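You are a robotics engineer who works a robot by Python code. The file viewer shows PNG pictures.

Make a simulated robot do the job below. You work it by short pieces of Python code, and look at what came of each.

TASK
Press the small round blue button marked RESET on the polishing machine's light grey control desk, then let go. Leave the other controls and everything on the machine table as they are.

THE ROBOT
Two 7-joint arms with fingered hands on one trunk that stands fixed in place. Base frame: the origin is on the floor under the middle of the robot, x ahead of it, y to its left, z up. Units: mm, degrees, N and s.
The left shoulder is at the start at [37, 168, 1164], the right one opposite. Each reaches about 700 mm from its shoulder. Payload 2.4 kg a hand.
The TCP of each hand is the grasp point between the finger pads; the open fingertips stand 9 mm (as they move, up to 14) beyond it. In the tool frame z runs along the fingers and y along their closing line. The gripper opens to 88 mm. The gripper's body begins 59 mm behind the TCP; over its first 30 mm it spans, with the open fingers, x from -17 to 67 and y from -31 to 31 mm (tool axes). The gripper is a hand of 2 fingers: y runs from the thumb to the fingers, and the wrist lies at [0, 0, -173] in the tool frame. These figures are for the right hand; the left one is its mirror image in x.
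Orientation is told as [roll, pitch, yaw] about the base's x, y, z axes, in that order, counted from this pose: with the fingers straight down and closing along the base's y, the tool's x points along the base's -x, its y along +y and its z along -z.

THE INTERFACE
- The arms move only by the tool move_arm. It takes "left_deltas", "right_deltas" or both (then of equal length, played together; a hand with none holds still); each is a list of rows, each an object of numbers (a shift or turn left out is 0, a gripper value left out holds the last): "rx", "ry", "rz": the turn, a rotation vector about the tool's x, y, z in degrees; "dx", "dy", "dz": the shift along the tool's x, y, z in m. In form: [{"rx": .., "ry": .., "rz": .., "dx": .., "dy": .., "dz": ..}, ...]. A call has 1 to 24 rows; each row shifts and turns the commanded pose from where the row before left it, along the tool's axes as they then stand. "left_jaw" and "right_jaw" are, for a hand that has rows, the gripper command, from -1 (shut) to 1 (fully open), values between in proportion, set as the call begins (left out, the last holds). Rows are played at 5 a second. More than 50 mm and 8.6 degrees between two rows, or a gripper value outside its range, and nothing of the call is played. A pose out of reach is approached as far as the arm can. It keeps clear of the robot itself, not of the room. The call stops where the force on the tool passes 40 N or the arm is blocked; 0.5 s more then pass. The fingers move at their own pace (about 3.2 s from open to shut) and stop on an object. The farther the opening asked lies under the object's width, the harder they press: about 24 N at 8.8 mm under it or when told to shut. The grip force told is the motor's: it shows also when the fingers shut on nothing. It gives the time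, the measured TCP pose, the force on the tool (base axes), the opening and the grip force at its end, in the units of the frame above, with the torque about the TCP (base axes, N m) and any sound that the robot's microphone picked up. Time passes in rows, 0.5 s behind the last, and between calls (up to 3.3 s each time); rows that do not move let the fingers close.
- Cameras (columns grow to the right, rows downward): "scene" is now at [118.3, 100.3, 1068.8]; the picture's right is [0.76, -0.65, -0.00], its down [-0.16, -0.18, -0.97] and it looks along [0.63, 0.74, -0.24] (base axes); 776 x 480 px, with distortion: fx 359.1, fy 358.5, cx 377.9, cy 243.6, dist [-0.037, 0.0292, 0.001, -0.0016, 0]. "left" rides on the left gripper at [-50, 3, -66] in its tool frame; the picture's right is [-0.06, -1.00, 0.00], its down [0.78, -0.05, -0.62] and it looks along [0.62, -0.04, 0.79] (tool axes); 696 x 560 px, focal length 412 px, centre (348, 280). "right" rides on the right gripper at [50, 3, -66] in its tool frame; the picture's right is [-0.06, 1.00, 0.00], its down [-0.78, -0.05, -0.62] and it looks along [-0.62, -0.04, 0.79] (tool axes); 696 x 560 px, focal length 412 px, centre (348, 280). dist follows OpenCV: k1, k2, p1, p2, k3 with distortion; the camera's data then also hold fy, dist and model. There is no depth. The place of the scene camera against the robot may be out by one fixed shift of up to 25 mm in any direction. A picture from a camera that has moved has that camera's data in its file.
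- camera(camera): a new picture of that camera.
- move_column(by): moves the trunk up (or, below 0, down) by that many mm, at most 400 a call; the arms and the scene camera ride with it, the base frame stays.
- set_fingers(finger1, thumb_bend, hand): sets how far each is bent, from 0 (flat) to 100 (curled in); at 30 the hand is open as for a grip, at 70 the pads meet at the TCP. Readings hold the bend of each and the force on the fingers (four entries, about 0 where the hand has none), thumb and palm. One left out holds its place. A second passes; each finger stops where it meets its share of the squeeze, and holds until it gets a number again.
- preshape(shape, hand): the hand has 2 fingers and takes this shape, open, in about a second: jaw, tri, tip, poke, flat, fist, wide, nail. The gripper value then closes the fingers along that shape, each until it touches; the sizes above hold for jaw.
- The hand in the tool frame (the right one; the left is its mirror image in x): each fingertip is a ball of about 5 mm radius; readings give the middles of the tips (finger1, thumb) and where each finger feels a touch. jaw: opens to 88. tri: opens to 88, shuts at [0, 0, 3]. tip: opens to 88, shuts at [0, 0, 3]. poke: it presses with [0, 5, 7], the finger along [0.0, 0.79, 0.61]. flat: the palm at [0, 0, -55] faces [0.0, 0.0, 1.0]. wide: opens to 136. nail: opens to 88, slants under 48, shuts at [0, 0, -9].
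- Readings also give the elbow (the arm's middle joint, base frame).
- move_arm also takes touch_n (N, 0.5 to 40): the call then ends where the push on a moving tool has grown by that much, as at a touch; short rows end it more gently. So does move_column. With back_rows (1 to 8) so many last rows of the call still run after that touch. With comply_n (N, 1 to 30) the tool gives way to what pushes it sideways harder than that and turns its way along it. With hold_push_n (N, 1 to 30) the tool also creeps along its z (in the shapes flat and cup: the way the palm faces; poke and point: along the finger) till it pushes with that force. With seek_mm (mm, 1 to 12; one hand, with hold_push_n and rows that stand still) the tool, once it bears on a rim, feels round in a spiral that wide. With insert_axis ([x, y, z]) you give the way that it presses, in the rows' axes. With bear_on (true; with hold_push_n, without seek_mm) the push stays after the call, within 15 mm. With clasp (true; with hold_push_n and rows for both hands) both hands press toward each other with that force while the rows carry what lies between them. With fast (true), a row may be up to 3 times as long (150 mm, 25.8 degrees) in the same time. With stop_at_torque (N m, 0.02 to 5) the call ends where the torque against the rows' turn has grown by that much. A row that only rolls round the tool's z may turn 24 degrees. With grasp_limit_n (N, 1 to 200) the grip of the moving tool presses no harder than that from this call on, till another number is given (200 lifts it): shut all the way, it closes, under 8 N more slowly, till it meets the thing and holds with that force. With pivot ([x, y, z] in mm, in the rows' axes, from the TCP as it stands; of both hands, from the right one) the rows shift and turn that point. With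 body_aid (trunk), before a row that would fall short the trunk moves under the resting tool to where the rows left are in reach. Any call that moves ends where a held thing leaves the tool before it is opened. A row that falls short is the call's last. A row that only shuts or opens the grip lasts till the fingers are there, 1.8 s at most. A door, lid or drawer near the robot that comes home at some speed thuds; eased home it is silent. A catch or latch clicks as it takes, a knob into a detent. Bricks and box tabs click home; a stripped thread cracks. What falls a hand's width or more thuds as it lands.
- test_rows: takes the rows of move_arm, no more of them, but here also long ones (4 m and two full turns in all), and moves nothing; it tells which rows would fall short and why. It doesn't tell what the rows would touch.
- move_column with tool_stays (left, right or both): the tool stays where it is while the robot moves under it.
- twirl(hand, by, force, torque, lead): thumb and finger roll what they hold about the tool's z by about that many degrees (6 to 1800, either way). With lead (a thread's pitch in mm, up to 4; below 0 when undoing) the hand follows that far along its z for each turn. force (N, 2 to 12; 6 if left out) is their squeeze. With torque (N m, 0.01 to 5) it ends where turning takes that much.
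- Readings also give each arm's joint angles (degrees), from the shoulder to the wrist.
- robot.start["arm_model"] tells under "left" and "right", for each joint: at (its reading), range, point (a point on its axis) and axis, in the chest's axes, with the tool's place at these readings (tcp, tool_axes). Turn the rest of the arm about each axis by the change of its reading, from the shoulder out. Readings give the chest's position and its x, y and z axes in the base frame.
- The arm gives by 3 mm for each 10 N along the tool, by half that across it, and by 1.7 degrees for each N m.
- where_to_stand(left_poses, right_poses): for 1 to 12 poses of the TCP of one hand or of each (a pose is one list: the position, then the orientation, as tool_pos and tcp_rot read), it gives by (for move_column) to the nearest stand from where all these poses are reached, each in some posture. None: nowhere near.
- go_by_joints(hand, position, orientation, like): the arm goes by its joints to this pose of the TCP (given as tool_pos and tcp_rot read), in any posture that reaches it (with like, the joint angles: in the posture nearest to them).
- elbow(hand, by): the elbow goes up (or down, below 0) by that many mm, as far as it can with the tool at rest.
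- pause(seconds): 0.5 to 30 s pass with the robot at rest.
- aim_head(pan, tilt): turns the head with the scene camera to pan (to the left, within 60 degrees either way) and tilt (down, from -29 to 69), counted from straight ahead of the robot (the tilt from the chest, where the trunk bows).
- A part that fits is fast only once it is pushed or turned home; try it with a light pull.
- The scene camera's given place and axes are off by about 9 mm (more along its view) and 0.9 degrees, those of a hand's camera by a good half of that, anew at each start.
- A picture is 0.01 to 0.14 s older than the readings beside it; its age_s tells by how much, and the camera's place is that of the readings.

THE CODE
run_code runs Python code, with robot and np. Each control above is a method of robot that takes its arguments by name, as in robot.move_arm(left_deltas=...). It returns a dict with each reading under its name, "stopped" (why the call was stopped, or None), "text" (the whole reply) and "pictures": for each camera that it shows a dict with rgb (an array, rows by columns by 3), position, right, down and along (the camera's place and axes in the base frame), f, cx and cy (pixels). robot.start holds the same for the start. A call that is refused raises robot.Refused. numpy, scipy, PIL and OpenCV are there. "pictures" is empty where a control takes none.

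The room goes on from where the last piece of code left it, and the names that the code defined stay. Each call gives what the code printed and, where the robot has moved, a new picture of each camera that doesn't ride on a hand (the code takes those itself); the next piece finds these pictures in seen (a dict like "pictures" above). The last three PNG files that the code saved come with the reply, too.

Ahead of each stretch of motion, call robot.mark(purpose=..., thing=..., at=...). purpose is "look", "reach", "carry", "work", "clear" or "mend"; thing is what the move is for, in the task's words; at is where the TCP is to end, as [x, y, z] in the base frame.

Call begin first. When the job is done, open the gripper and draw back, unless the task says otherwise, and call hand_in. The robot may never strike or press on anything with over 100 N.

Request:
begin()

```text
The code runs in /workdir/runs/start0.
time_s: 0.0
left_tool_pos: [289.0, 322.1, 1057.5]
left_tcp_rot: [-0.1, 0.1, -0.1]
left_wrist_force: [0.2, -1.0, -0.2]
left_wrist_torque: [-0.01, 0.01, 0.0]
left_gripper_width: 87.9
left_gripper_force: 0.0
left_shape: jaw
left_bend: [30.0, 30.0]
left_finger forces: [0.0, 0.1, 0.1, 0.0, 0.0, 0.0]
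left_fingertips: [[0.6, 48.5, 2.9], [0.2, -50.3, 2.6]]
left_joint angles: [30.5, 78.0, -4.5, 122.3, 92.8, -114.8, 126.3]
left_elbow: [87.0, 429.7, 1127.0]
right_tool_pos: [357.4, 17.8, 1094.9]
right_tcp_rot: [-0.1, 0.0, 0.0]
right_wrist_force: [-0.3, -0.2, -0.1]
right_wrist_torque: [-0.01, 0.0, 0.01]
right_gripper_width: 88.2
right_gripper_force: 0.0
right_shape: jaw
right_bend: [30.0, 30.0]
right_finger forces: [0.0, 0.1, 0.0, 0.0, 0.0, 0.0]
right_fingertips: [[-0.2, 48.9, 3.9], [1.1, -48.9, 3.1]]
right_joint angles: [91.0, 13.3, -64.2, 98.4, 90.9, -115.3, -5.3]
right_elbow: [306.5, -204.7, 1161.3]
trunk travel left (down, up): [-394.0, 456.0]
chest position: [20.5, 1.5, 1165.7]
chest axes: [[0.9976, 0.0003, -0.069], [-0.0004, 1.0, -0.0015], [0.069, 0.0015, 0.9976]]
head pan, tilt: [49.3, 13.7]
at 0 s; pictures: scene
```

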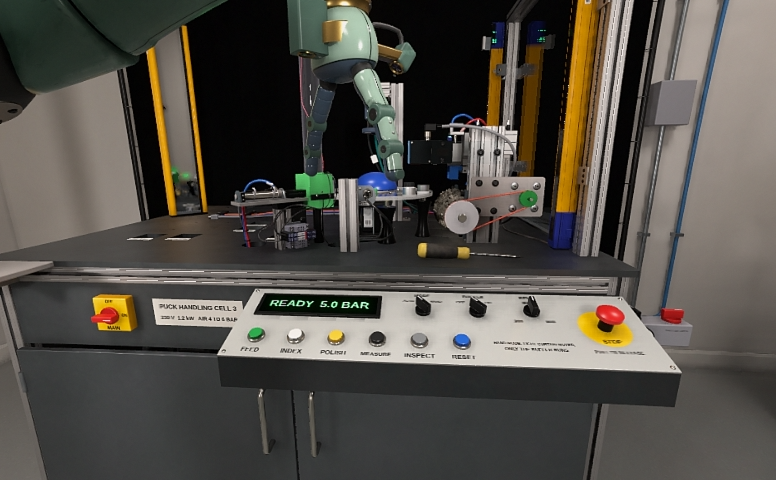

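```python
from PIL import Image
import cv2
print(robot.start.keys())
print(robot.start['arm_model'])
P={}
for c in ['scene','left','right']:
    r=robot.camera(camera=c)
    p=r['pictures'][c]; P[c]=p
    print(c,{k:v for k,v in p.items() if k!='rgb'})
Image.fromarray(P['left']['rgb']).save('l.png')
Image.fromarray(P['right']['rgb']).save('r.png')
Image.fromarray(P['scene']['rgb']).crop((200,260,700,420)).resize((1500,480),Image.LANCZOS).save('s.png')
```

```text
dict_keys(['stopped', 'text', 'time_s', 'left_tool_pos', 'left_tcp_rot', 'left_wrist_force', 'left_wrist_torque', 'left_gripper_width', 'left_gripper_force', 'left_shape', 'left_bend', 'left_finger forces', 'left_fingertips', 'left_joint angles', 'left_elbow', 'right_tool_pos', 'right_tcp_rot', 'right_wrist_force', 'right_wrist_torque', 'right_gripper_width', 'right_gripper_force', 'right_shape', 'right_bend', 'right_finger forces', 'right_fingertips', 'right_joint angles', 'right_elbow', 'trunk travel left (down, up)', 'chest position', 'chest axes', 'head pan, tilt', 'pictures', 'arm_model'])
{'left': {'at': [30.51, 77.96, -4.5, 122.34, 92.8, -114.82, 126.28], 'range': [[-66.0, 170.0], [-23.0, 147.0], [-147.0, 147.0], [2.0, 144.0], [-164.0, 164.0], [-115.0, 115.0], [-172.0, 172.0]], 'point': [[16.3, 102.0, 0.4], [16.3, 166.1, 0.5], [25.0, 245.4, -14.0], [69.7, 430.1, -35.5], [141.3, 409.6, 4.4], [260.2, 318.4, 84.1], [264.1, 318.5, 29.2]], 'axis': [[0.0001, -1.0, -0.0015], [0.8599, -0.0007, 0.5104], [-0.1064, -0.9783, 0.1779], [0.4302, -0.2066, -0.8788], [-0.7004, 0.5377, -0.4693], [-0.5898, -0.8064, -0.0436], [-0.0707, -0.0022, 0.9975]], 'slides': [False, False, False, False, False, False, False], 'tcp': [272.4, 318.7, -88.6], 'tool_axes': [[-0.9975, -0.0003, -0.0707], [-0.0005, 1.0, 0.0022], [0.0707, 0.0022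, -0.9975]]}, 'right': {'at': [91.04, 13.25, -64.24, 98.43, 90.87, -115.26, -5.33], 'range': [[-66.0, 170.0], [-23.0, 147.0], [-147.0, 147.0], [2.0, 144.0], [-164.0, 164.0], [-115.0, 115.0], [-172.0, 172.0]], 'point': [[16.4, -105.5, 0.1], [16.4, -169.6, 0.0], [95.3, -188.2, 1.6], [284.9, -207.5, 17.5], [316.3, -138.3, 54.4], [325.2, 14.5, 127.8], [329.1, 14.6, 73.0]], 'axis': [[0.0001, -1.0, -0.0015], [0.0212, 0.0015, -0.9998], [0.9732, -0.2291, 0.0203], [-0.1186, -0.4244, 0.8977], [0.0522, 0.9001, 0.4325], [0.9932, -0.0918, 0.071], [0.0714, 0.0011, -0.9974]], 'slides': [False, False, False, False, False, False, False], 'tcp': [337.6, 14.7, -44.8], 'tool_axes': [[-0.9974, -0.0011, -0.0714], [-0.0012, 1.0, 0.001], [0.0714, 0.0011, -0.9974]]}}
scene {'position': array([ 118.3,  100.3, 1068.8]), 'right': array([ 0.7581, -0.6522, -0.0014]), 'down': array([-0.1575, -0.181 , -0.9708]), 'along': array([ 0.6329,  0.7362, -0.2399]), 'f': 359.1, 'cx': 377.9, 'cy': 243.6, 'fy': 358.5, 'dist': array([-0.037 ,  0.0292,  0.001 , -0.0016,  0.    ]), 'model': 'radial', 'age_s': 0.045}
left {'position': array([ 338.9,  325.3, 1121.4]), 'right': array([ 6.29e-02, -9.98e-01,  9.00e-04]), 'down': array([-0.7832, -0.0488,  0.6199]), 'along': array([-0.6187, -0.0397, -0.7847]), 'f': 412.1, 'cx': 348.0, 'cy': 280.0, 'age_s': 0.025}
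right {'position': array([ 306.9,   19.7, 1161. ]), 'right': array([ 0.061 ,  0.9982, -0.0026]), 'down': array([ 0.785 , -0.0463,  0.6178]), 'along': array([ 0.6166, -0.0397, -0.7863]), 'f': 412.1, 'cx': 348.0, 'cy': 280.0, 'age_s': 0.042}
at 0 s; pictures: l.png, r.png, s.png
```

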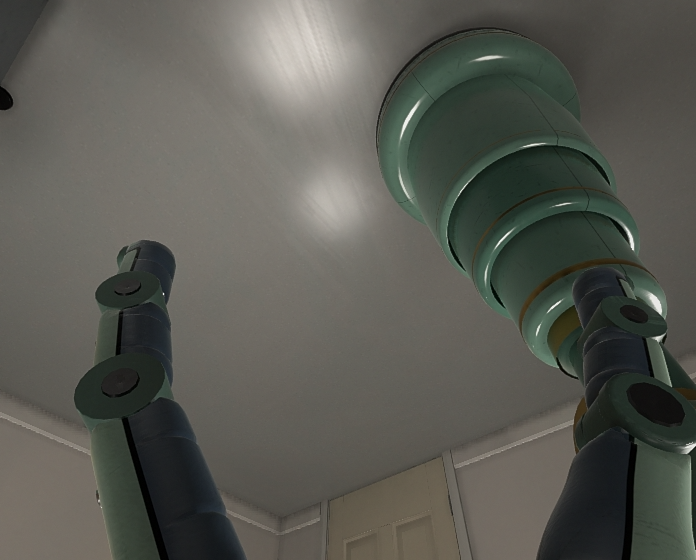

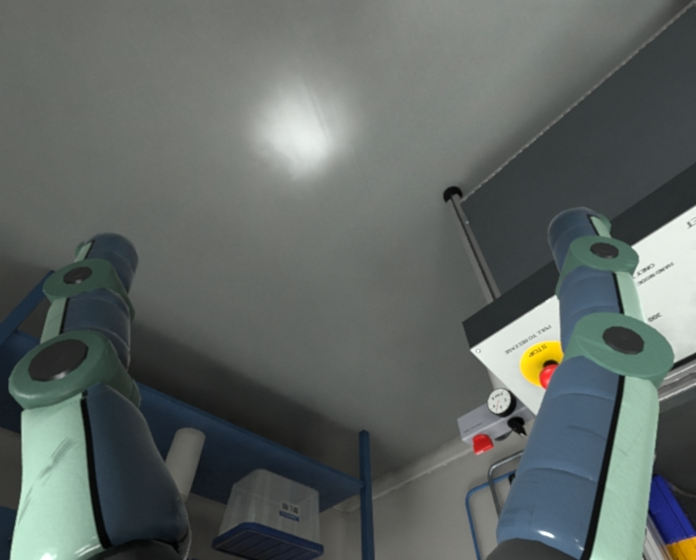

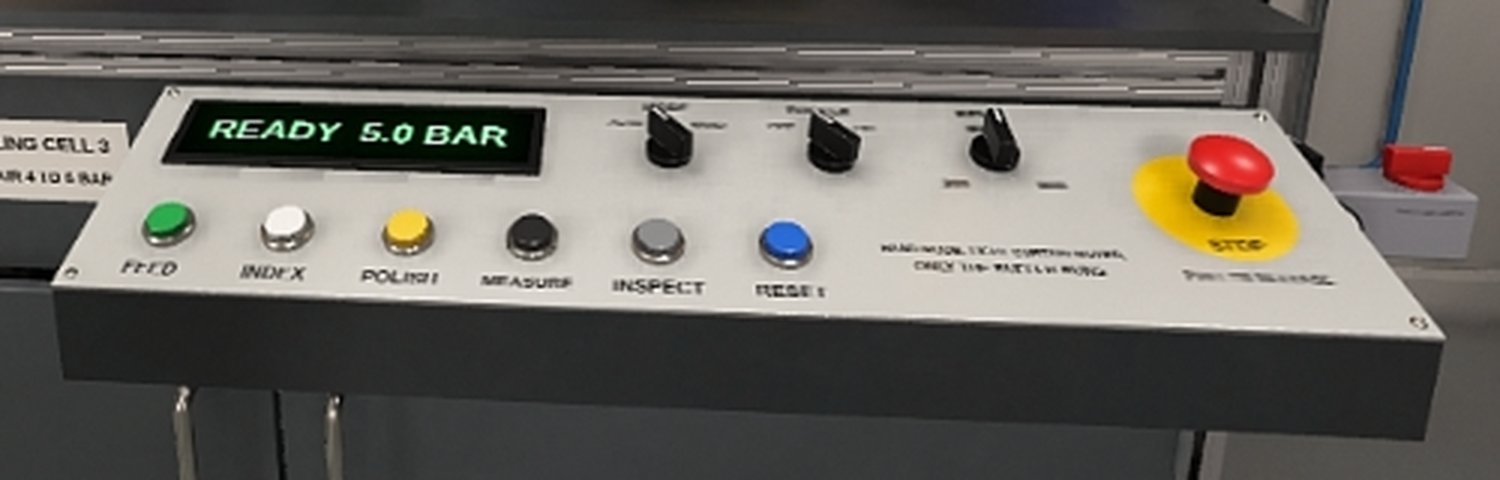

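```python
def crop(p,box,s,name):
    im=Image.fromarray(p['rgb']).crop(box).resize(((box[2]-box[0])*s,(box[3]-box[1])*s),Image.BICUBIC); im.save(name)
crop(P['right'],(446,150,696,450),4,'r.png')
crop(P['scene'],(440,280,700,420),6,'s.png')
crop(P['scene'],(200,0,660,290),3,'s2.png')
```

```text
at 0 s; pictures: r.png, s.png, s2.png
```

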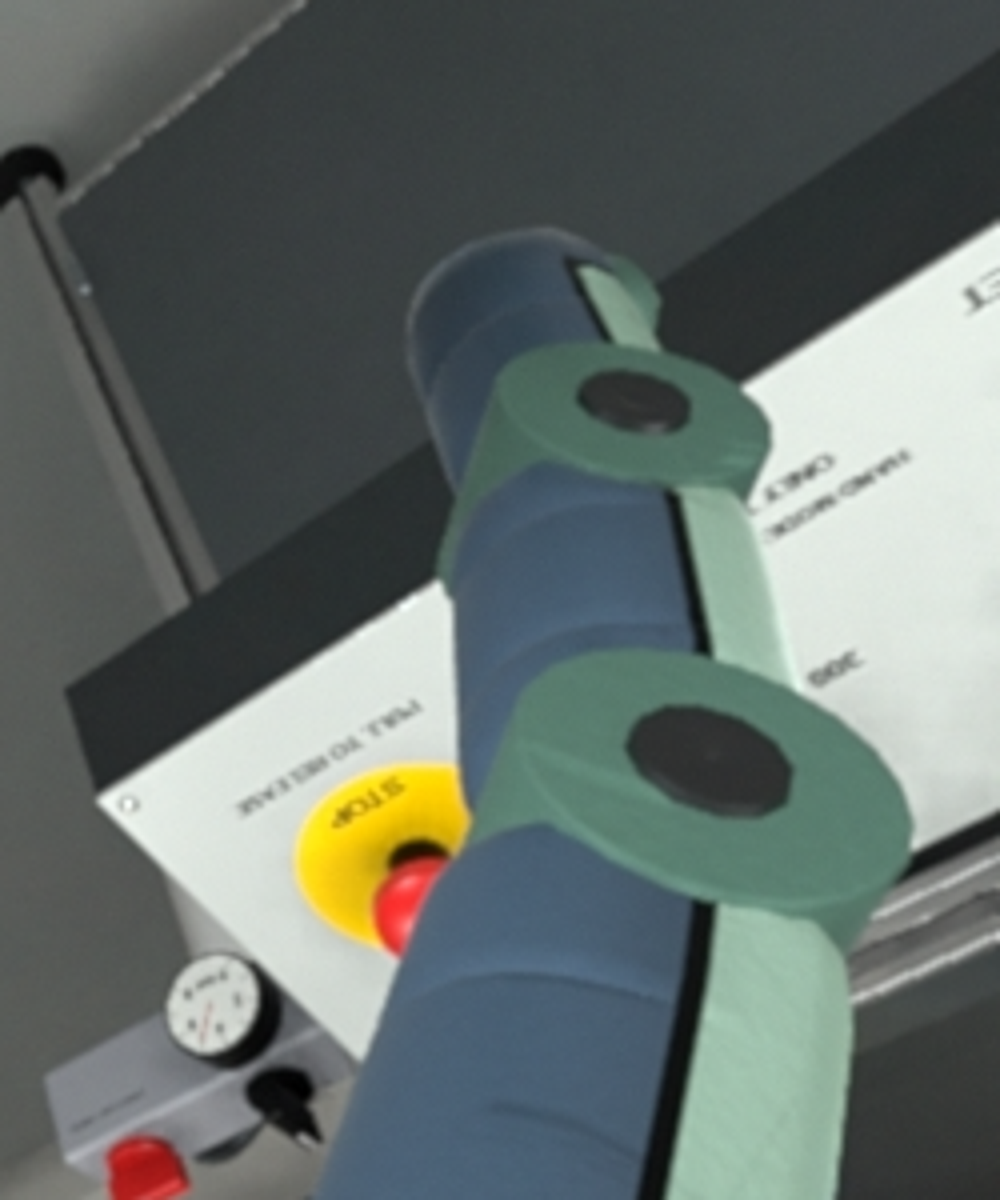

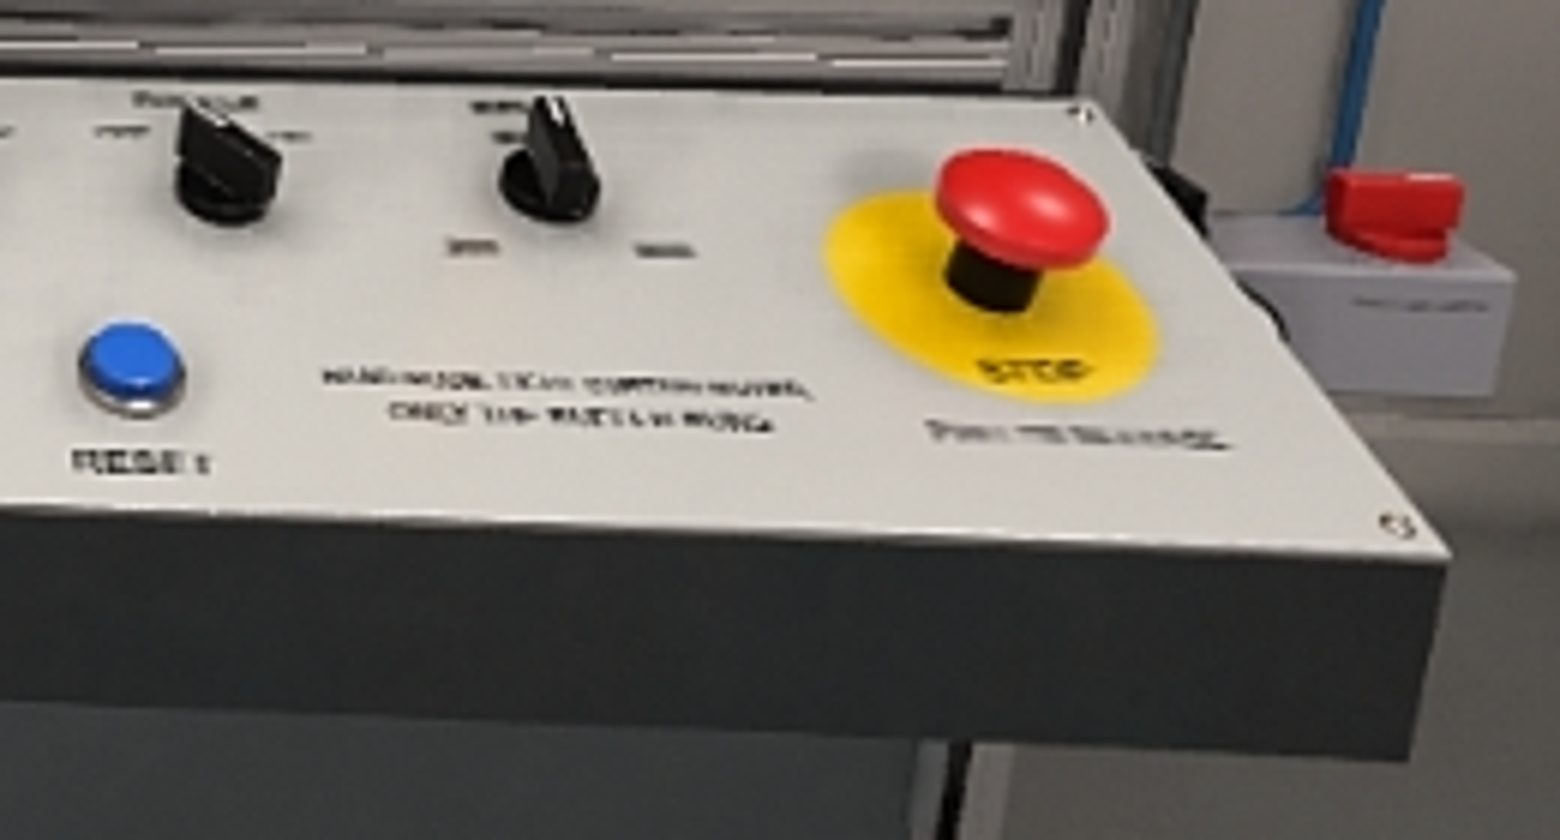

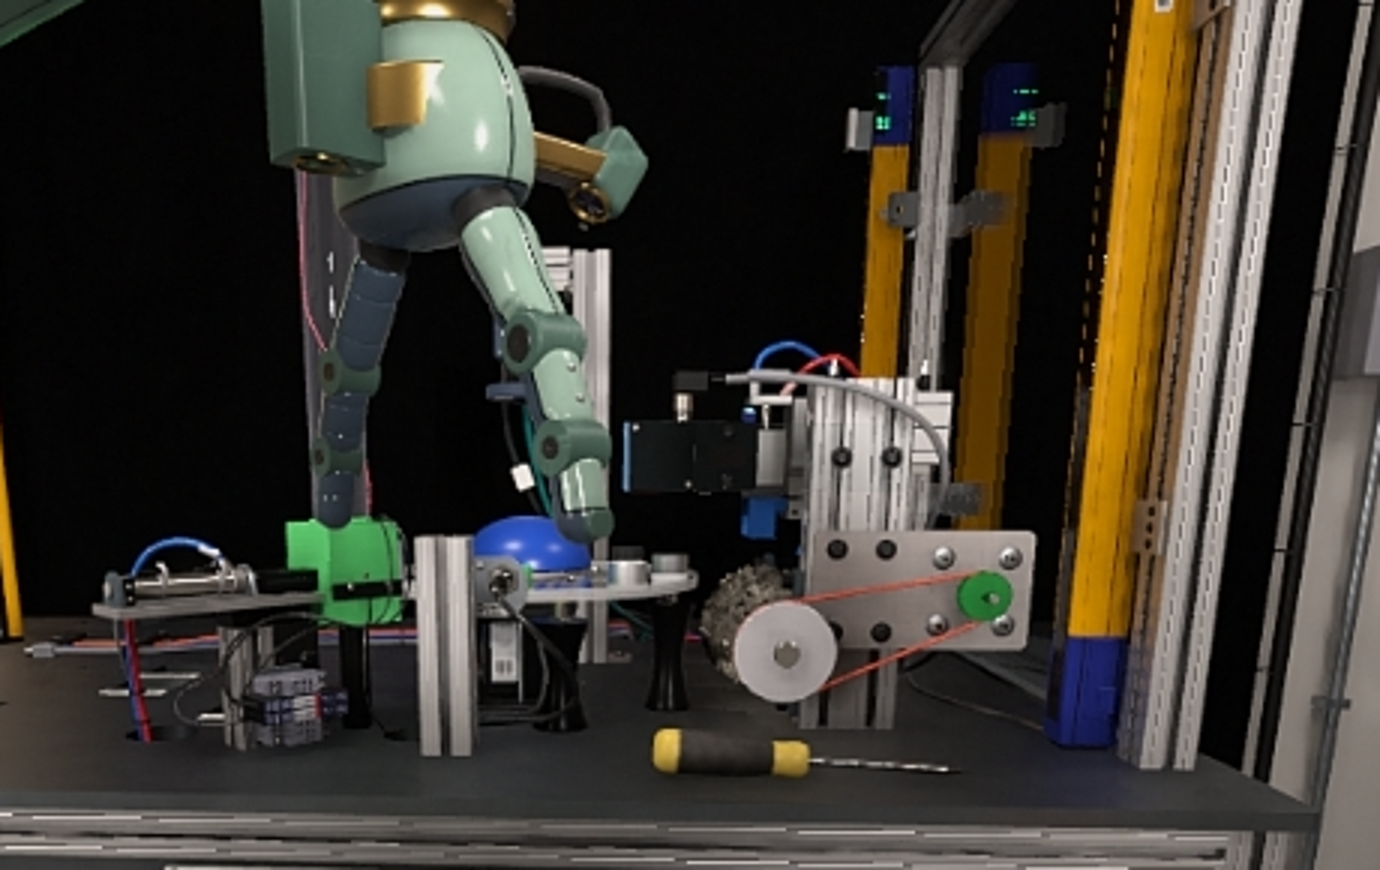

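```python
np.set_printoptions(precision=2,suppress=True)
def ray(p,uv):
    K=np.array([[p['f'],0,p['cx']],[0,p.get('fy',p['f']),p['cy']],[0,0,1.]])
    d=np.array(p.get('dist',np.zeros(5)),float)
    n=cv2.undistortPoints(np.array([[uv]],float),K,d)[0,0]
    v=n[0]*p['right']+n[1]*p['down']+p['along']
    return np.array(p['position'],float),v/np.linalg.norm(v)
def proj(p,X):
    K=np.array([[p['f'],0,p['cx']],[0,p.get('fy',p['f']),p['cy']],[0,0,1.]])
    d=np.array(p.get('dist',np.zeros(5)),float)
    q=np.array([p['right'],p['down'],p['along']])@(np.array(X,float)-p['position'])
    return cv2.projectPoints(q[None],np.zeros(3),np.zeros(3),K,d)[0][0,0]
def tri(rs):
    A=np.zeros((3,3));b=np.zeros(3)
    for o,v in rs:
        M=np.eye(3)-np.outer(v,v);A+=M;b+=M@o
    X=np.linalg.solve(A,b)
    return X,[np.linalg.norm(np.cross(X-o,v)) for o,v in rs]
S=lambda x,y:(440+x/6-.5,280+y/6-.5)
Rr=lambda x,y:(446+x/4-.5,150+y/4-.5)
pairs={'corner':(S(1450,556),Rr(97,798)),'screw':(S(1397,525),Rr(127,803)),'low':(S(1408,761),Rr(65,690)),'STOP':(S(1035,371),Rr(368,803)),
'H':(S(323,376),Rr(910,453)),'O':(S(390,411),Rr(833,459)),'T':(S(204,464),Rr(973,299)),'300':(S(664,250),Rr(835,668)),'Pull':(S(928,430),Rr(420,705)),'E':(S(1230,441),Rr(237,808))}
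X={}
for k,(a,b) in pairs.items():
    X[k],e=tri([ray(P['scene'],a),ray(P['right'],b)]);print(k,X[k],np.round(e,1))
# left fingertips in scene
for t in [[289,322.1+48.5,1057.5-2.9],[289,322.1-50.3,1057.5-2.6]]: print(proj(P['scene'],t))
print((200+335/3,510/3),(200+585/3,522/3))
# desk rectangle
cs=[(200+52/3,260+281/3),(440+1450/6,280+556/6),(440+1092/6,280+101/6),(200+167/3,260+86/3)]
vs=[ray(P['scene'],(c[0]-.5,c[1]-.5))[1] for c in cs]
u=np.cross(np.cross(vs[0],vs[1]),np.cross(vs[3],vs[2]));u/=np.linalg.norm(u)
w=np.cross(np.cross(vs[0],vs[3]),np.cross(vs[1],vs[2]));w/=np.linalg.norm(w)
n=np.cross(u,w);n/=np.linalg.norm(n);n*=np.sign(n[2])
print(u,w,u@w,n,np.degrees(np.arccos(n[2])))
def onplane(p,uv,X0,n):
    o,v=ray(p,uv);return o+v*((X0-o)@n)/(v@n)
X0=np.mean([X[k] for k in X if k!='low'],0)
print([round((X[k]-X0)@n,1) for k in X])
for c in cs: print(onplane(P['scene'],c,X0,n))
print('btn',onplane(P['scene'],S(131,352),X0+n*9,n))
```

```text
corner [748.3  160.18 765.46] [2.6 2.6]
screw [748.66 170.33 768.23] [2.2 2.2]
low [751.68 160.78 707.2 ] [3.7 3.7]
STOP [740.1  247.19 780.14] [1.9 1.9]
H [611.67 381.11 768.19] [0.1 0.1]
O [615.59 362.73 764.14] [0.4 0.4]
T [568.12 388.6  754.89] [0.1 0.1]
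300 [610.56 302.09 847.19] [11.8 11.8]
Pull [704.37 259.91 770.47] [1.6 1.6]
E [741.74 203.97 778.47] [2.2 2.2]
[323.77 172.15]
[404.38 176.72]
(311.6666666666667, 170.0) (395.0, 174.0)
[ 0.69 -0.72  0.01] [-0.68 -0.67 -0.3 ] 0.009346361594643738 [-0.22 -0.2   0.95] 17.405391679069258
[np.float64(-4.6), np.float64(-4.1), np.float64(-61.1), np.float64(-6.1), np.float64(-15.4), np.float64(-16.5), np.float64(-19.9), np.float64(75.9), np.float64(-9.9), np.float64(0.5)]
[258.05 659.03 759.48]
[739.88 156.58 767.58]
[853.93 268.81 817.68]
[372.28 771.06 809.58]
btn [555.61 405.37 785.72]
at 0 s; pictures: none, as the robot has not moved
```

```python
from scipy.spatial.transform import Rotation as Rot
X['300'],e=tri([ray(P['scene'],S(470,246)),ray(P['right'],Rr(835,668))]);print(X['300'],e)
X0=np.mean([X[k] for k in X if k!='low'],0)
B=onplane(P['scene'],S(131,352),X0+n*9,n);print(B)
R0=np.diag([-1.,1,-1])
def Rof(rpy): return Rot.from_euler('xyz',rpy,degrees=True).as_matrix()@R0
def rpyof(R): return Rot.from_matrix(R@R0.T).as_euler('xyz',degrees=True)
def orient(al,ph,n):
    f=np.array([np.cos(np.radians(ph)),np.sin(np.radians(ph)),0]);f-=n*(f@n);f/=np.linalg.norm(f)
    z=-n*np.cos(np.radians(al))+f*np.sin(np.radians(al));y=np.cross(n,f);x=np.cross(y,z)
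    return np.array([x,y,z]).T
for al in [0,15,25,35]:
    for ph in [25,44]:
        R=orient(al,ph,n);o=list(map(float,rpyof(R)))
        r=robot.where_to_stand(left_poses=[list(map(float,B+n*d))+o for d in (80,0)])
        print(al,ph,np.round(o,1),np.round(B-173*R[:,2]),r['text'])
```

```text
[680.7  376.64 786.36] [np.float64(0.3151661521339193), np.float64(0.3151661521336394)]
[565.65 412.37 779.22]
0 25 [  5.4 -16.6  23.5] [527. 378. 944.] by: -300.0
0 44 [ -0.8 -17.4  44.2] [527. 378. 944.] by: -300.0
15 25 [  6.  -31.5  21.8] [489. 362. 926.] by: -300.0
15 44 [ -0.9 -32.4  44.5] [498. 349. 925.] by: -300.0
25 25 [  6.9 -41.4  20.4] [466. 353. 908.] by: -300.0
25 44 [ -1.  -42.4  44.7] [481. 333. 907.] by: -300.0
35 25 [  8.2 -51.4  18.5] [447. 346. 886.] by: -300.0
35 44 [ -1.2 -52.4  44.9] [466. 318. 885.] by: -300.0
at 0 s; pictures: scene
```

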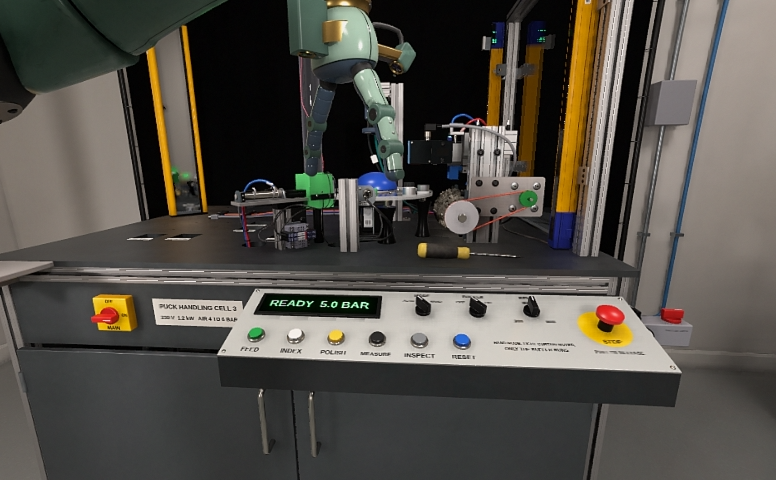

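```python
from scipy.spatial.transform import Slerp
def rows_from(poses,p0,Ra):
    out=[];p=np.array(p0,float);R=Ra
    for q,Q in poses:
        d=R.T@(q-p)/1000;rv=Rot.from_matrix(R.T@Q).as_rotvec(degrees=True)
        out.append(dict(dx=float(d[0]),dy=float(d[1]),dz=float(d[2]),rx=float(rv[0]),ry=float(rv[1]),rz=float(rv[2])))
        p=q;R=Q
    return out
def line(p0,Ra,p1,Rb,N,ease=True):
    sl=Slerp([0,1],Rot.from_matrix([Ra,Rb]));t=np.arange(1,N+1)/N
    if ease: t=0.35*t+0.65*(1-np.cos(np.pi*t))/2
    t=np.clip(t,0,1)
    return [(np.array(p0)+(np.array(p1)-np.array(p0))*s,sl(s).as_matrix()) for s in t]
st=robot.start
p0=np.array(st['left_tool_pos']);Ra=Rof(st['left_tcp_rot'])
for al,ph in [(25,30),(35,30),(45,30)]:
    R=orient(al,ph,n)
    poses=line(p0,Ra,B+80*n,R,10)+[(B+40*n,R),(B-5*n,R)]
    print(al,ph,robot.test_rows(left_deltas=rows_from(poses,p0,Ra))['text'])
for al in [30,35,40,45,55]:
    R=orient(al,27,n);o=list(map(float,rpyof(R)))
    print(al,robot.where_to_stand(left_poses=[list(map(float,B+n*d))+o for d in (80,0)])['text'])
```

```text
25 30 left hand would fall short: row 12 (row 12: the arm is stretched; short by 20.0 mm and 0.0 degrees; the last pose is in reach with the trunk moved by -100.0 mm; with body_aid the robot looks for a place from which the rows are in reach)
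left fingertips at the last pose, as now bent (base frame): [[543.0, 457.0, 775.0], [592.0, 371.0, 768.0]]
35 30 left hand would fall short: row 12 (row 12: the arm is stretched; short by 10.0 mm and 0.0 degrees; the last pose is in reach with the trunk moved by -100.0 mm; with body_aid the robot looks for a place from which the rows are in reach)
left fingertips at the last pose, as now bent (base frame): [[543.0, 457.0, 775.0], [592.0, 372.0, 769.0]]
45 30 left hand would fall short: row 12 (row 12: joint 7 at its end (1 is at the shoulder); short by 8.0 mm and 0.0 degrees; the last pose is in reach with the trunk moved by -100.0 mm; with body_aid the robot looks for a place from which the rows are in reach)
left fingertips at the last pose, as now bent (base frame): [[543.0, 457.0, 775.0], [592.0, 372.0, 769.0]]
30 by: -300.0
35 by: -300.0
40 by: -200.0
45 by: -200.0
55 by: -200.0
at 0 s; pictures: scene
```

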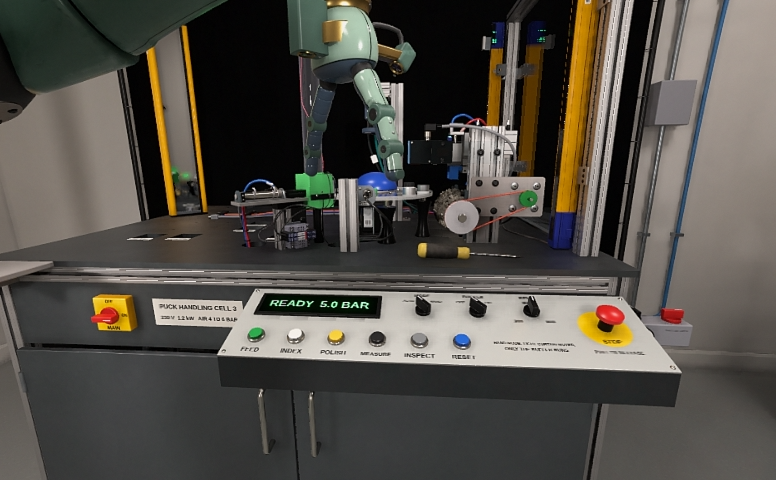

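```python
up=np.array([0,0,180.])
for al,ph in [(15,30),(20,30),(25,20),(25,30),(25,44),(30,30),(35,30)]:
  for ex in (0,20):
    R=orient(al,ph,n);B2=B+up+ex*np.array([.8,.6,0])
    poses=line(p0,Ra,B2+80*n,R,10)+[(B2+40*n,R),(B2-10*n,R)]
    print(al,ph,ex,robot.test_rows(left_deltas=rows_from(poses,p0,Ra))['text'].split('\n')[0])
```

```text
15 30 0 every row is in reach
15 30 20 every row is in reach
20 30 0 every row is in reach
20 30 20 every row is in reach
25 20 0 every row is in reach
25 20 20 every row is in reach
25 30 0 every row is in reach
25 30 20 every row is in reach
25 44 0 every row is in reach
25 44 20 every row is in reach
30 30 0 every row is in reach
30 30 20 every row is in reach
35 30 0 every row is in reach
35 30 20 every row is in reach
at 0 s; pictures: scene
```

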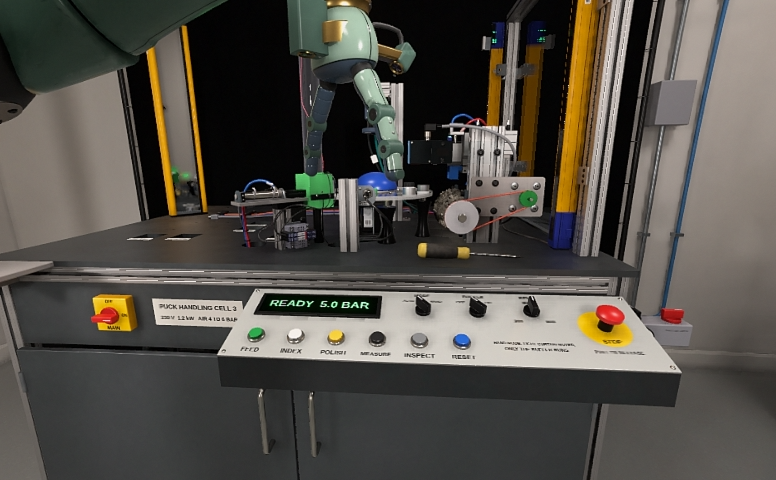

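```python
Rp=orient(20,30,n)
robot.mark(purpose="reach",thing="blue RESET button",at=[float(v) for v in B+80*n])
r=robot.move_column(by=-180);print(r['text'])
P1={c:robot.camera(camera=c)['pictures'][c] for c in ['scene','right']}
print({k:v for k,v in P1['scene'].items() if k!='rgb'})
print(proj(P1['scene'],B))
Image.fromarray(P1['right']['rgb']).save('r.png')
```

```text
time_s: 3.4
left_tool_pos: [288.8, 321.8, 875.1]
left_tcp_rot: [-0.1, 0.3, 0.0]
left_wrist_force: [-0.4, 0.4, 0.0]
left_wrist_torque: [-0.03, 0.03, 0.03]
left_gripper_width: 87.9
left_gripper_force: 0.1
left_shape: jaw
left_bend: [30.0, 30.0]
left_finger forces: [0.0, 0.1, 0.0, 0.0, 0.0, 0.1]
left_fingertips: [[0.6, 48.5, 2.9], [0.2, -50.3, 2.6]]
left_joint angles: [33.5, 106.8, -16.3, 127.9, 107.0, -86.9, 121.7]
left_elbow: [59.1, 430.7, 1057.5]
right_tool_pos: [356.3, 17.5, 914.8]
right_tcp_rot: [-0.2, 0.1, 0.0]
right_wrist_force: [-0.8, 0.6, -0.1]
right_wrist_torque: [-0.02, 0.01, 0.02]
right_gripper_width: 88.2
right_gripper_force: 0.1
right_shape: jaw
right_bend: [30.0, 30.0]
right_finger forces: [0.1, 0.1, 0.0, 0.0, 0.1, 0.0]
right_fingertips: [[-0.2, 48.9, 3.9], [-0.2, -50.2, 3.6]]
right_joint angles: [97.6, 13.8, -63.9, 104.9, 94.4, -115.3, 1.4]
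right_elbow: [334.0, -209.5, 983.2]
trunk travel left (down, up): [-214.0, 636.0]
chest position: [48.1, 1.3, 983.6]
chest axes: [[0.9841, -0.0003, -0.1777], [0.0, 1.0, -0.0015], [0.1777, 0.0015, 0.9841]]
head pan, tilt: [40.2, 13.7]
{'position': array([139. ,  85.2, 887.8]), 'right': array([ 0.64, -0.76, -0.  ]), 'down': array([-0.18, -0.15, -0.97]), 'along': array([ 0.74,  0.63, -0.24]), 'f': 359.1, 'cx': 377.9, 'cy': 243.6, 'fy': 358.5, 'dist': array([-0.04,  0.03,  0.  , -0.  ,  0.  ]), 'model': 'radial', 'age_s': 0.031}
[394.43 228.1 ]
at 3 s; pictures: scene, r.png
```

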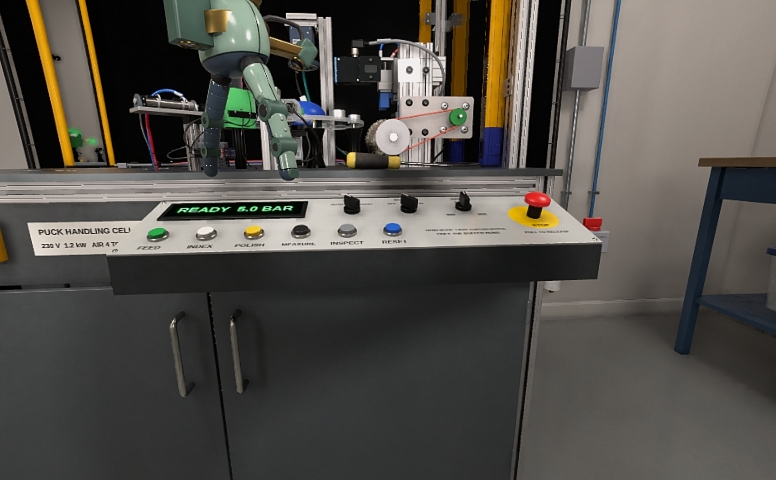

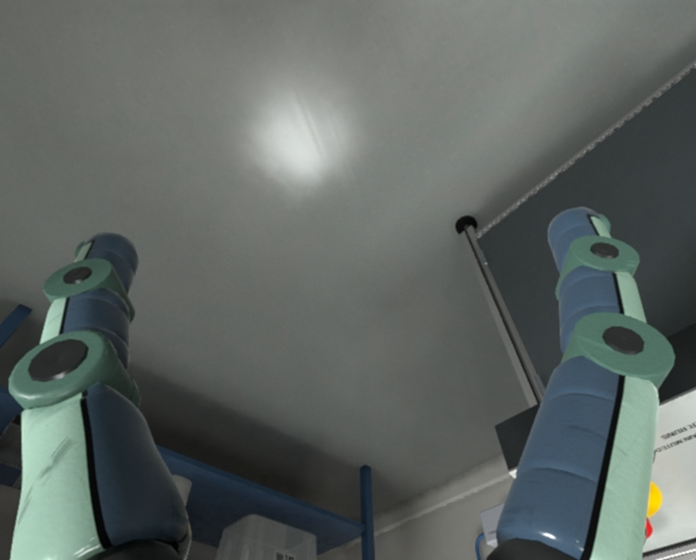

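```python
def blob(p,uv,rad,show=None):
    rgb=p['rgb'].astype(float);x0,y0=int(uv[0]),int(uv[1])
    m=(rgb[...,2]-rgb[...,0]>70)&(rgb[...,2]>150)
    mm=np.zeros_like(m);mm[max(0,y0-rad):y0+rad,max(0,x0-rad):x0+rad]=1;m&=mm
    ys,xs=np.nonzero(m);return np.array([xs.mean(),ys.mean()]),(xs.min(),xs.max(),ys.min(),ys.max())
a,ba=blob(P['scene'],(461,339),20);b,bb=blob(P1['scene'],(392,227),20);print(a,ba,b,bb)
Bs,e=tri([ray(P['scene'],a),ray(P1['scene'],b)]);print(Bs,e)
st=r
p0=np.array(st['left_tool_pos']);Ra=Rof(st['left_tcp_rot'])
for t in st['left_fingertips']: print(proj(P1['scene'],p0+Ra@np.array(t)))
crop(P1['scene'],(180,130,440,270),6,'s.png')
poses=line(p0,Ra,B+80*n,Rp,10)+[(B+40*n,Rp),(B-15*n,Rp)]
print(robot.test_rows(left_deltas=rows_from(poses,p0,Ra))['text'])
```

```text
[461.88 338.61] (np.int64(455), np.int64(468), np.int64(334), np.int64(344)) [392.23 226.18] (np.int64(386), np.int64(399), np.int64(223), np.int64(229))
[554.62 405.8  784.98] [np.float64(1.834447927932434), np.float64(1.8344479279325308)]
[229.45 175.24]
[306.74 179.39]
every row is in reach
left fingertips at the last pose, as now bent (base frame): [[545.0, 458.0, 768.0], [595.0, 373.0, 762.0]]
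at 3 s; pictures: scene, s.png
```

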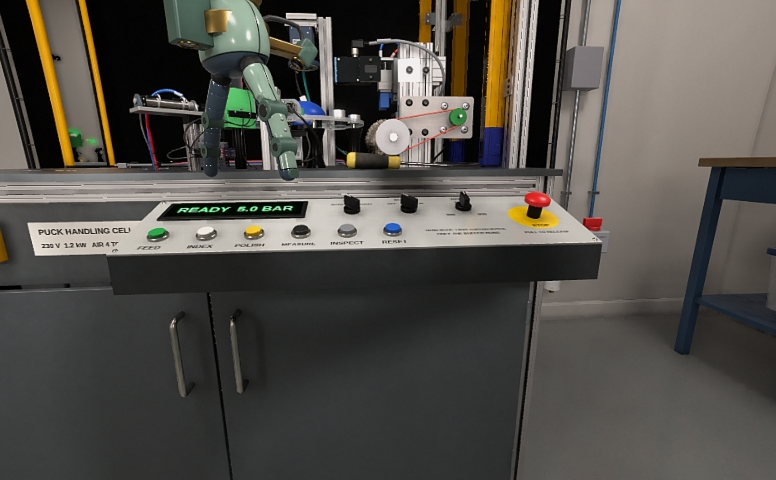

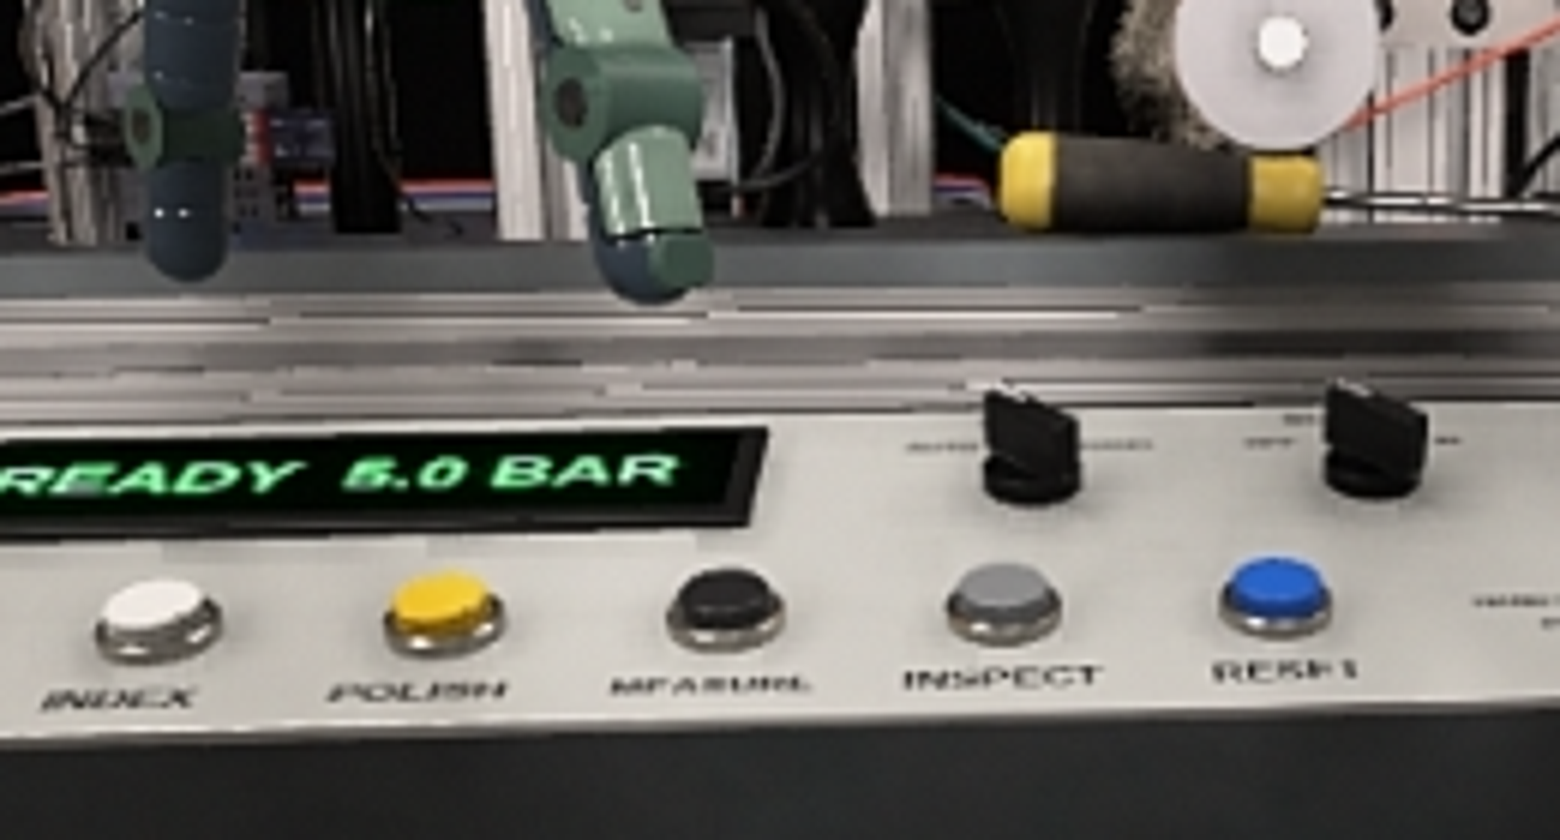

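```python
B=np.array([567,411,780.])
H=B-65*Rp[:,2]
robot.mark(purpose="reach",thing="blue RESET button",at=[float(v) for v in H])
r=robot.move_arm(left_deltas=rows_from(line(p0,Ra,H,Rp,14),p0,Ra),left_jaw=-1);print(r['text'])
r2=robot.camera(camera='left')
P2={'left':r2['pictures']['left'],'scene':robot.camera(camera='scene')['pictures']['scene']}
print(r2['text'])
print(proj(P2['left'],B))
crop(P2['left'],(0,0,696,560),2,'l.png')
crop(P2['scene'],(280,130,480,270),6,'s.png')
```

```text
time_s: 6.7
left_tool_pos: [533.9, 387.4, 832.8]
left_tcp_rot: [4.5, -37.1, 26.9]
left_wrist_force: [0.3, -0.3, -0.3]
left_wrist_torque: [0.02, 0.01, -0.03]
left_gripper_width: 29.7
left_gripper_force: 2.6
left_shape: jaw
left_bend: [69.0, 40.0]
left_finger forces: [0.0, 0.1, 0.0, 0.1, 0.1, 0.0]
left_fingertips: [[0.3, 5.2, 4.7], [0.4, -42.3, 3.3]]
left_joint angles: [-39.8, 130.3, 24.7, 88.1, 76.9, -44.2, 161.4]
left_elbow: [219.4, 370.4, 1080.4]
right_tool_pos: [356.3, 17.5, 914.7]
right_tcp_rot: [-0.2, 0.1, 0.0]
right_wrist_force: [0.5, 0.9, 0.7]
right_wrist_torque: [-0.02, -0.03, 0.01]
right_gripper_width: 88.2
right_gripper_force: 0.1
right_shape: jaw
right_bend: [30.0, 30.0]
right_finger forces: [0.0, 0.0, 0.0, 0.0, 0.1, 0.0]
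right_fingertips: [[-0.2, 48.9, 3.9], [-0.2, -50.2, 3.6]]
right_joint angles: [97.6, 13.8, -63.9, 105.1, 94.4, -115.4, 1.6]
right_elbow: [334.0, -209.5, 983.2]
left joints allow a turn about the tool's z of: [330.0, -10.0]
trunk travel left (down, up): [-214.0, 636.0]
chest position: [48.4, 1.1, 983.1]
chest axes: [[0.9839, -0.0003, -0.1786], [0.0, 1.0, -0.0013], [0.1786, 0.0013, 0.9839]]
head pan, tilt: [40.1, 13.7]
taken
[344.09 153.78]
at 7 s; pictures: scene, l.png, s.png
```

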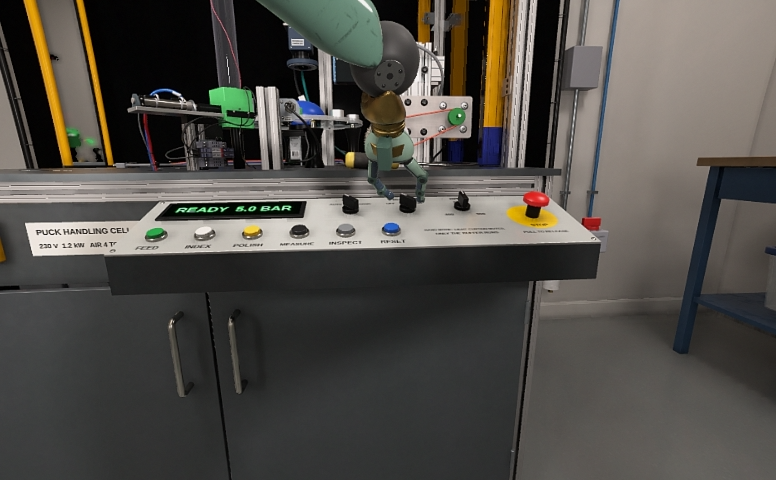

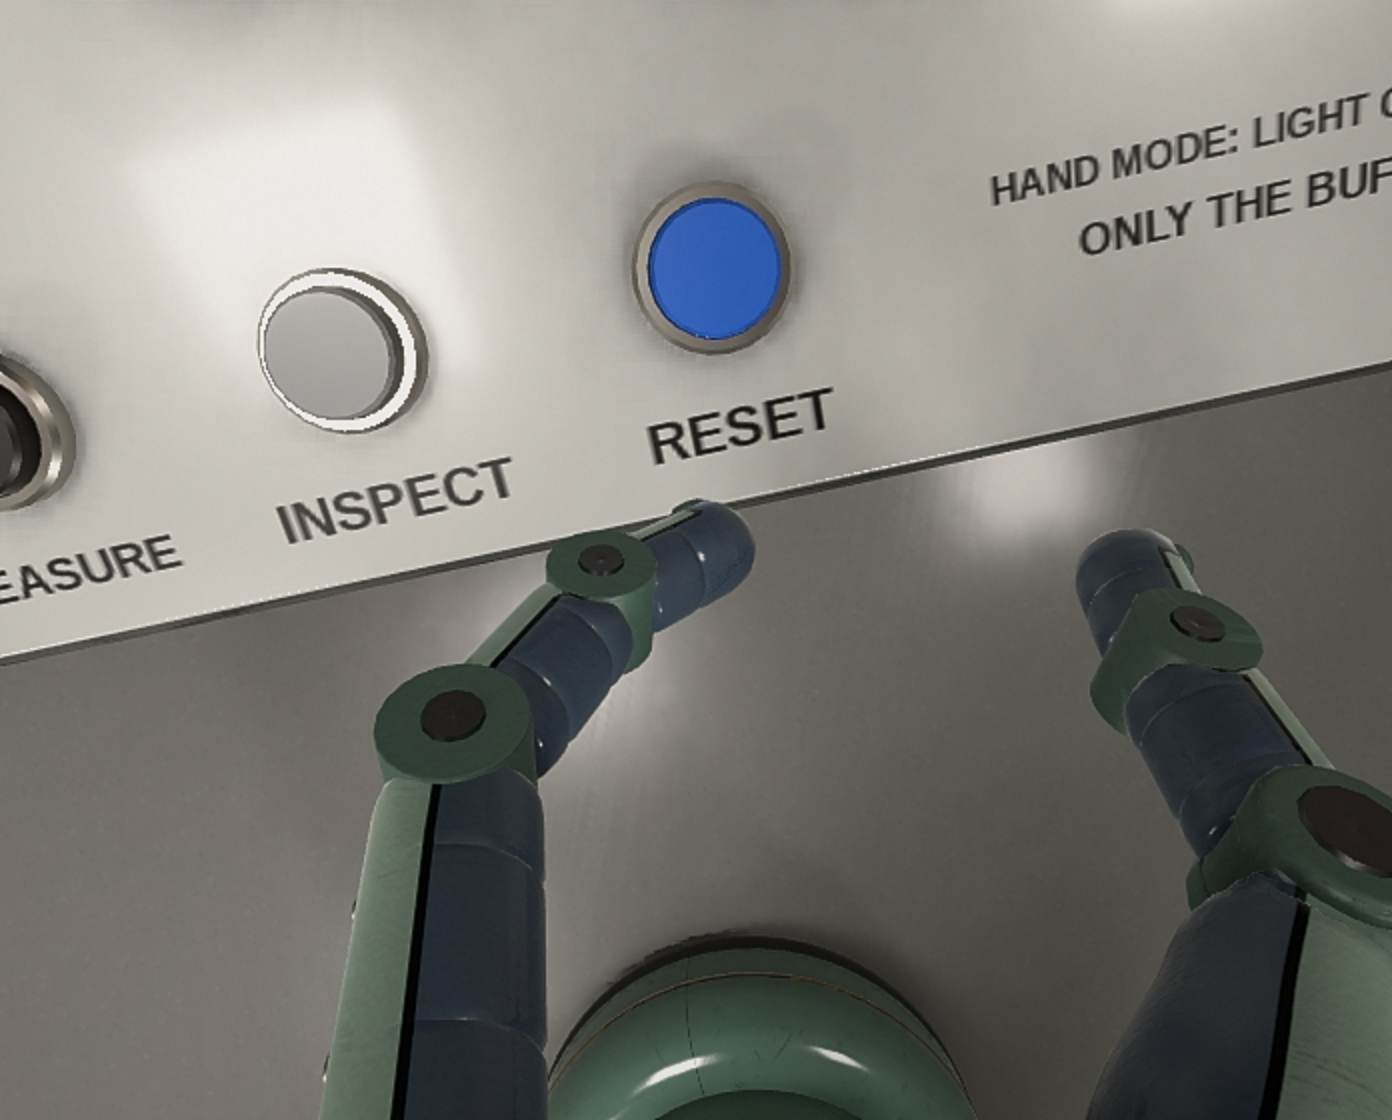

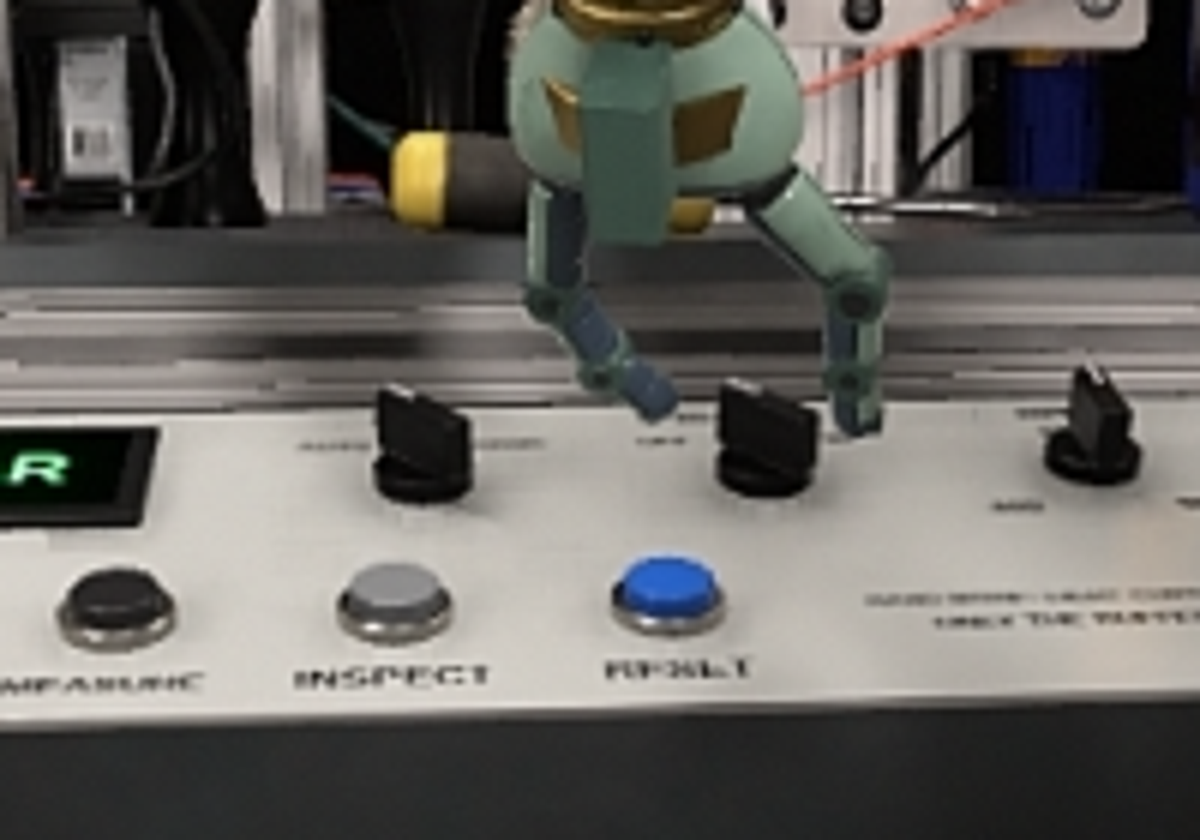

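```python
r2=robot.camera(camera='left');print({k:v for k,v in r2.items() if k!='pictures'})
P3={'left':r2['pictures']['left'],'scene':robot.camera(camera='scene')['pictures']['scene']}
for c in P3: print({k:v for k,v in P3[c].items() if k!='rgb'})
crop(P3['left'],(0,0,696,560),2,'l.png')
crop(P3['scene'],(280,130,480,270),6,'s.png')
```

```text
{'stopped': None, 'text': 'taken', 'taken': ''}
{'position': array([536.7, 385.4, 917.1]), 'right': array([ 0.54, -0.84, -0.03]), 'down': array([-0.84, -0.54,  0.02]), 'along': array([-0.03,  0.01, -1.  ]), 'f': 412.1, 'cx': 348.0, 'cy': 280.0, 'age_s': 0.017}
{'position': array([139.9,  84.9, 887.7]), 'right': array([ 0.64, -0.77, -0.  ]), 'down': array([-0.19, -0.15, -0.97]), 'along': array([ 0.74,  0.63, -0.24]), 'f': 359.1, 'cx': 377.9, 'cy': 243.6, 'fy': 358.5, 'dist': array([-0.04,  0.03,  0.  , -0.  ,  0.  ]), 'model': 'radial', 'age_s': 0.038}
at 8 s; pictures: l.png, s.png
```

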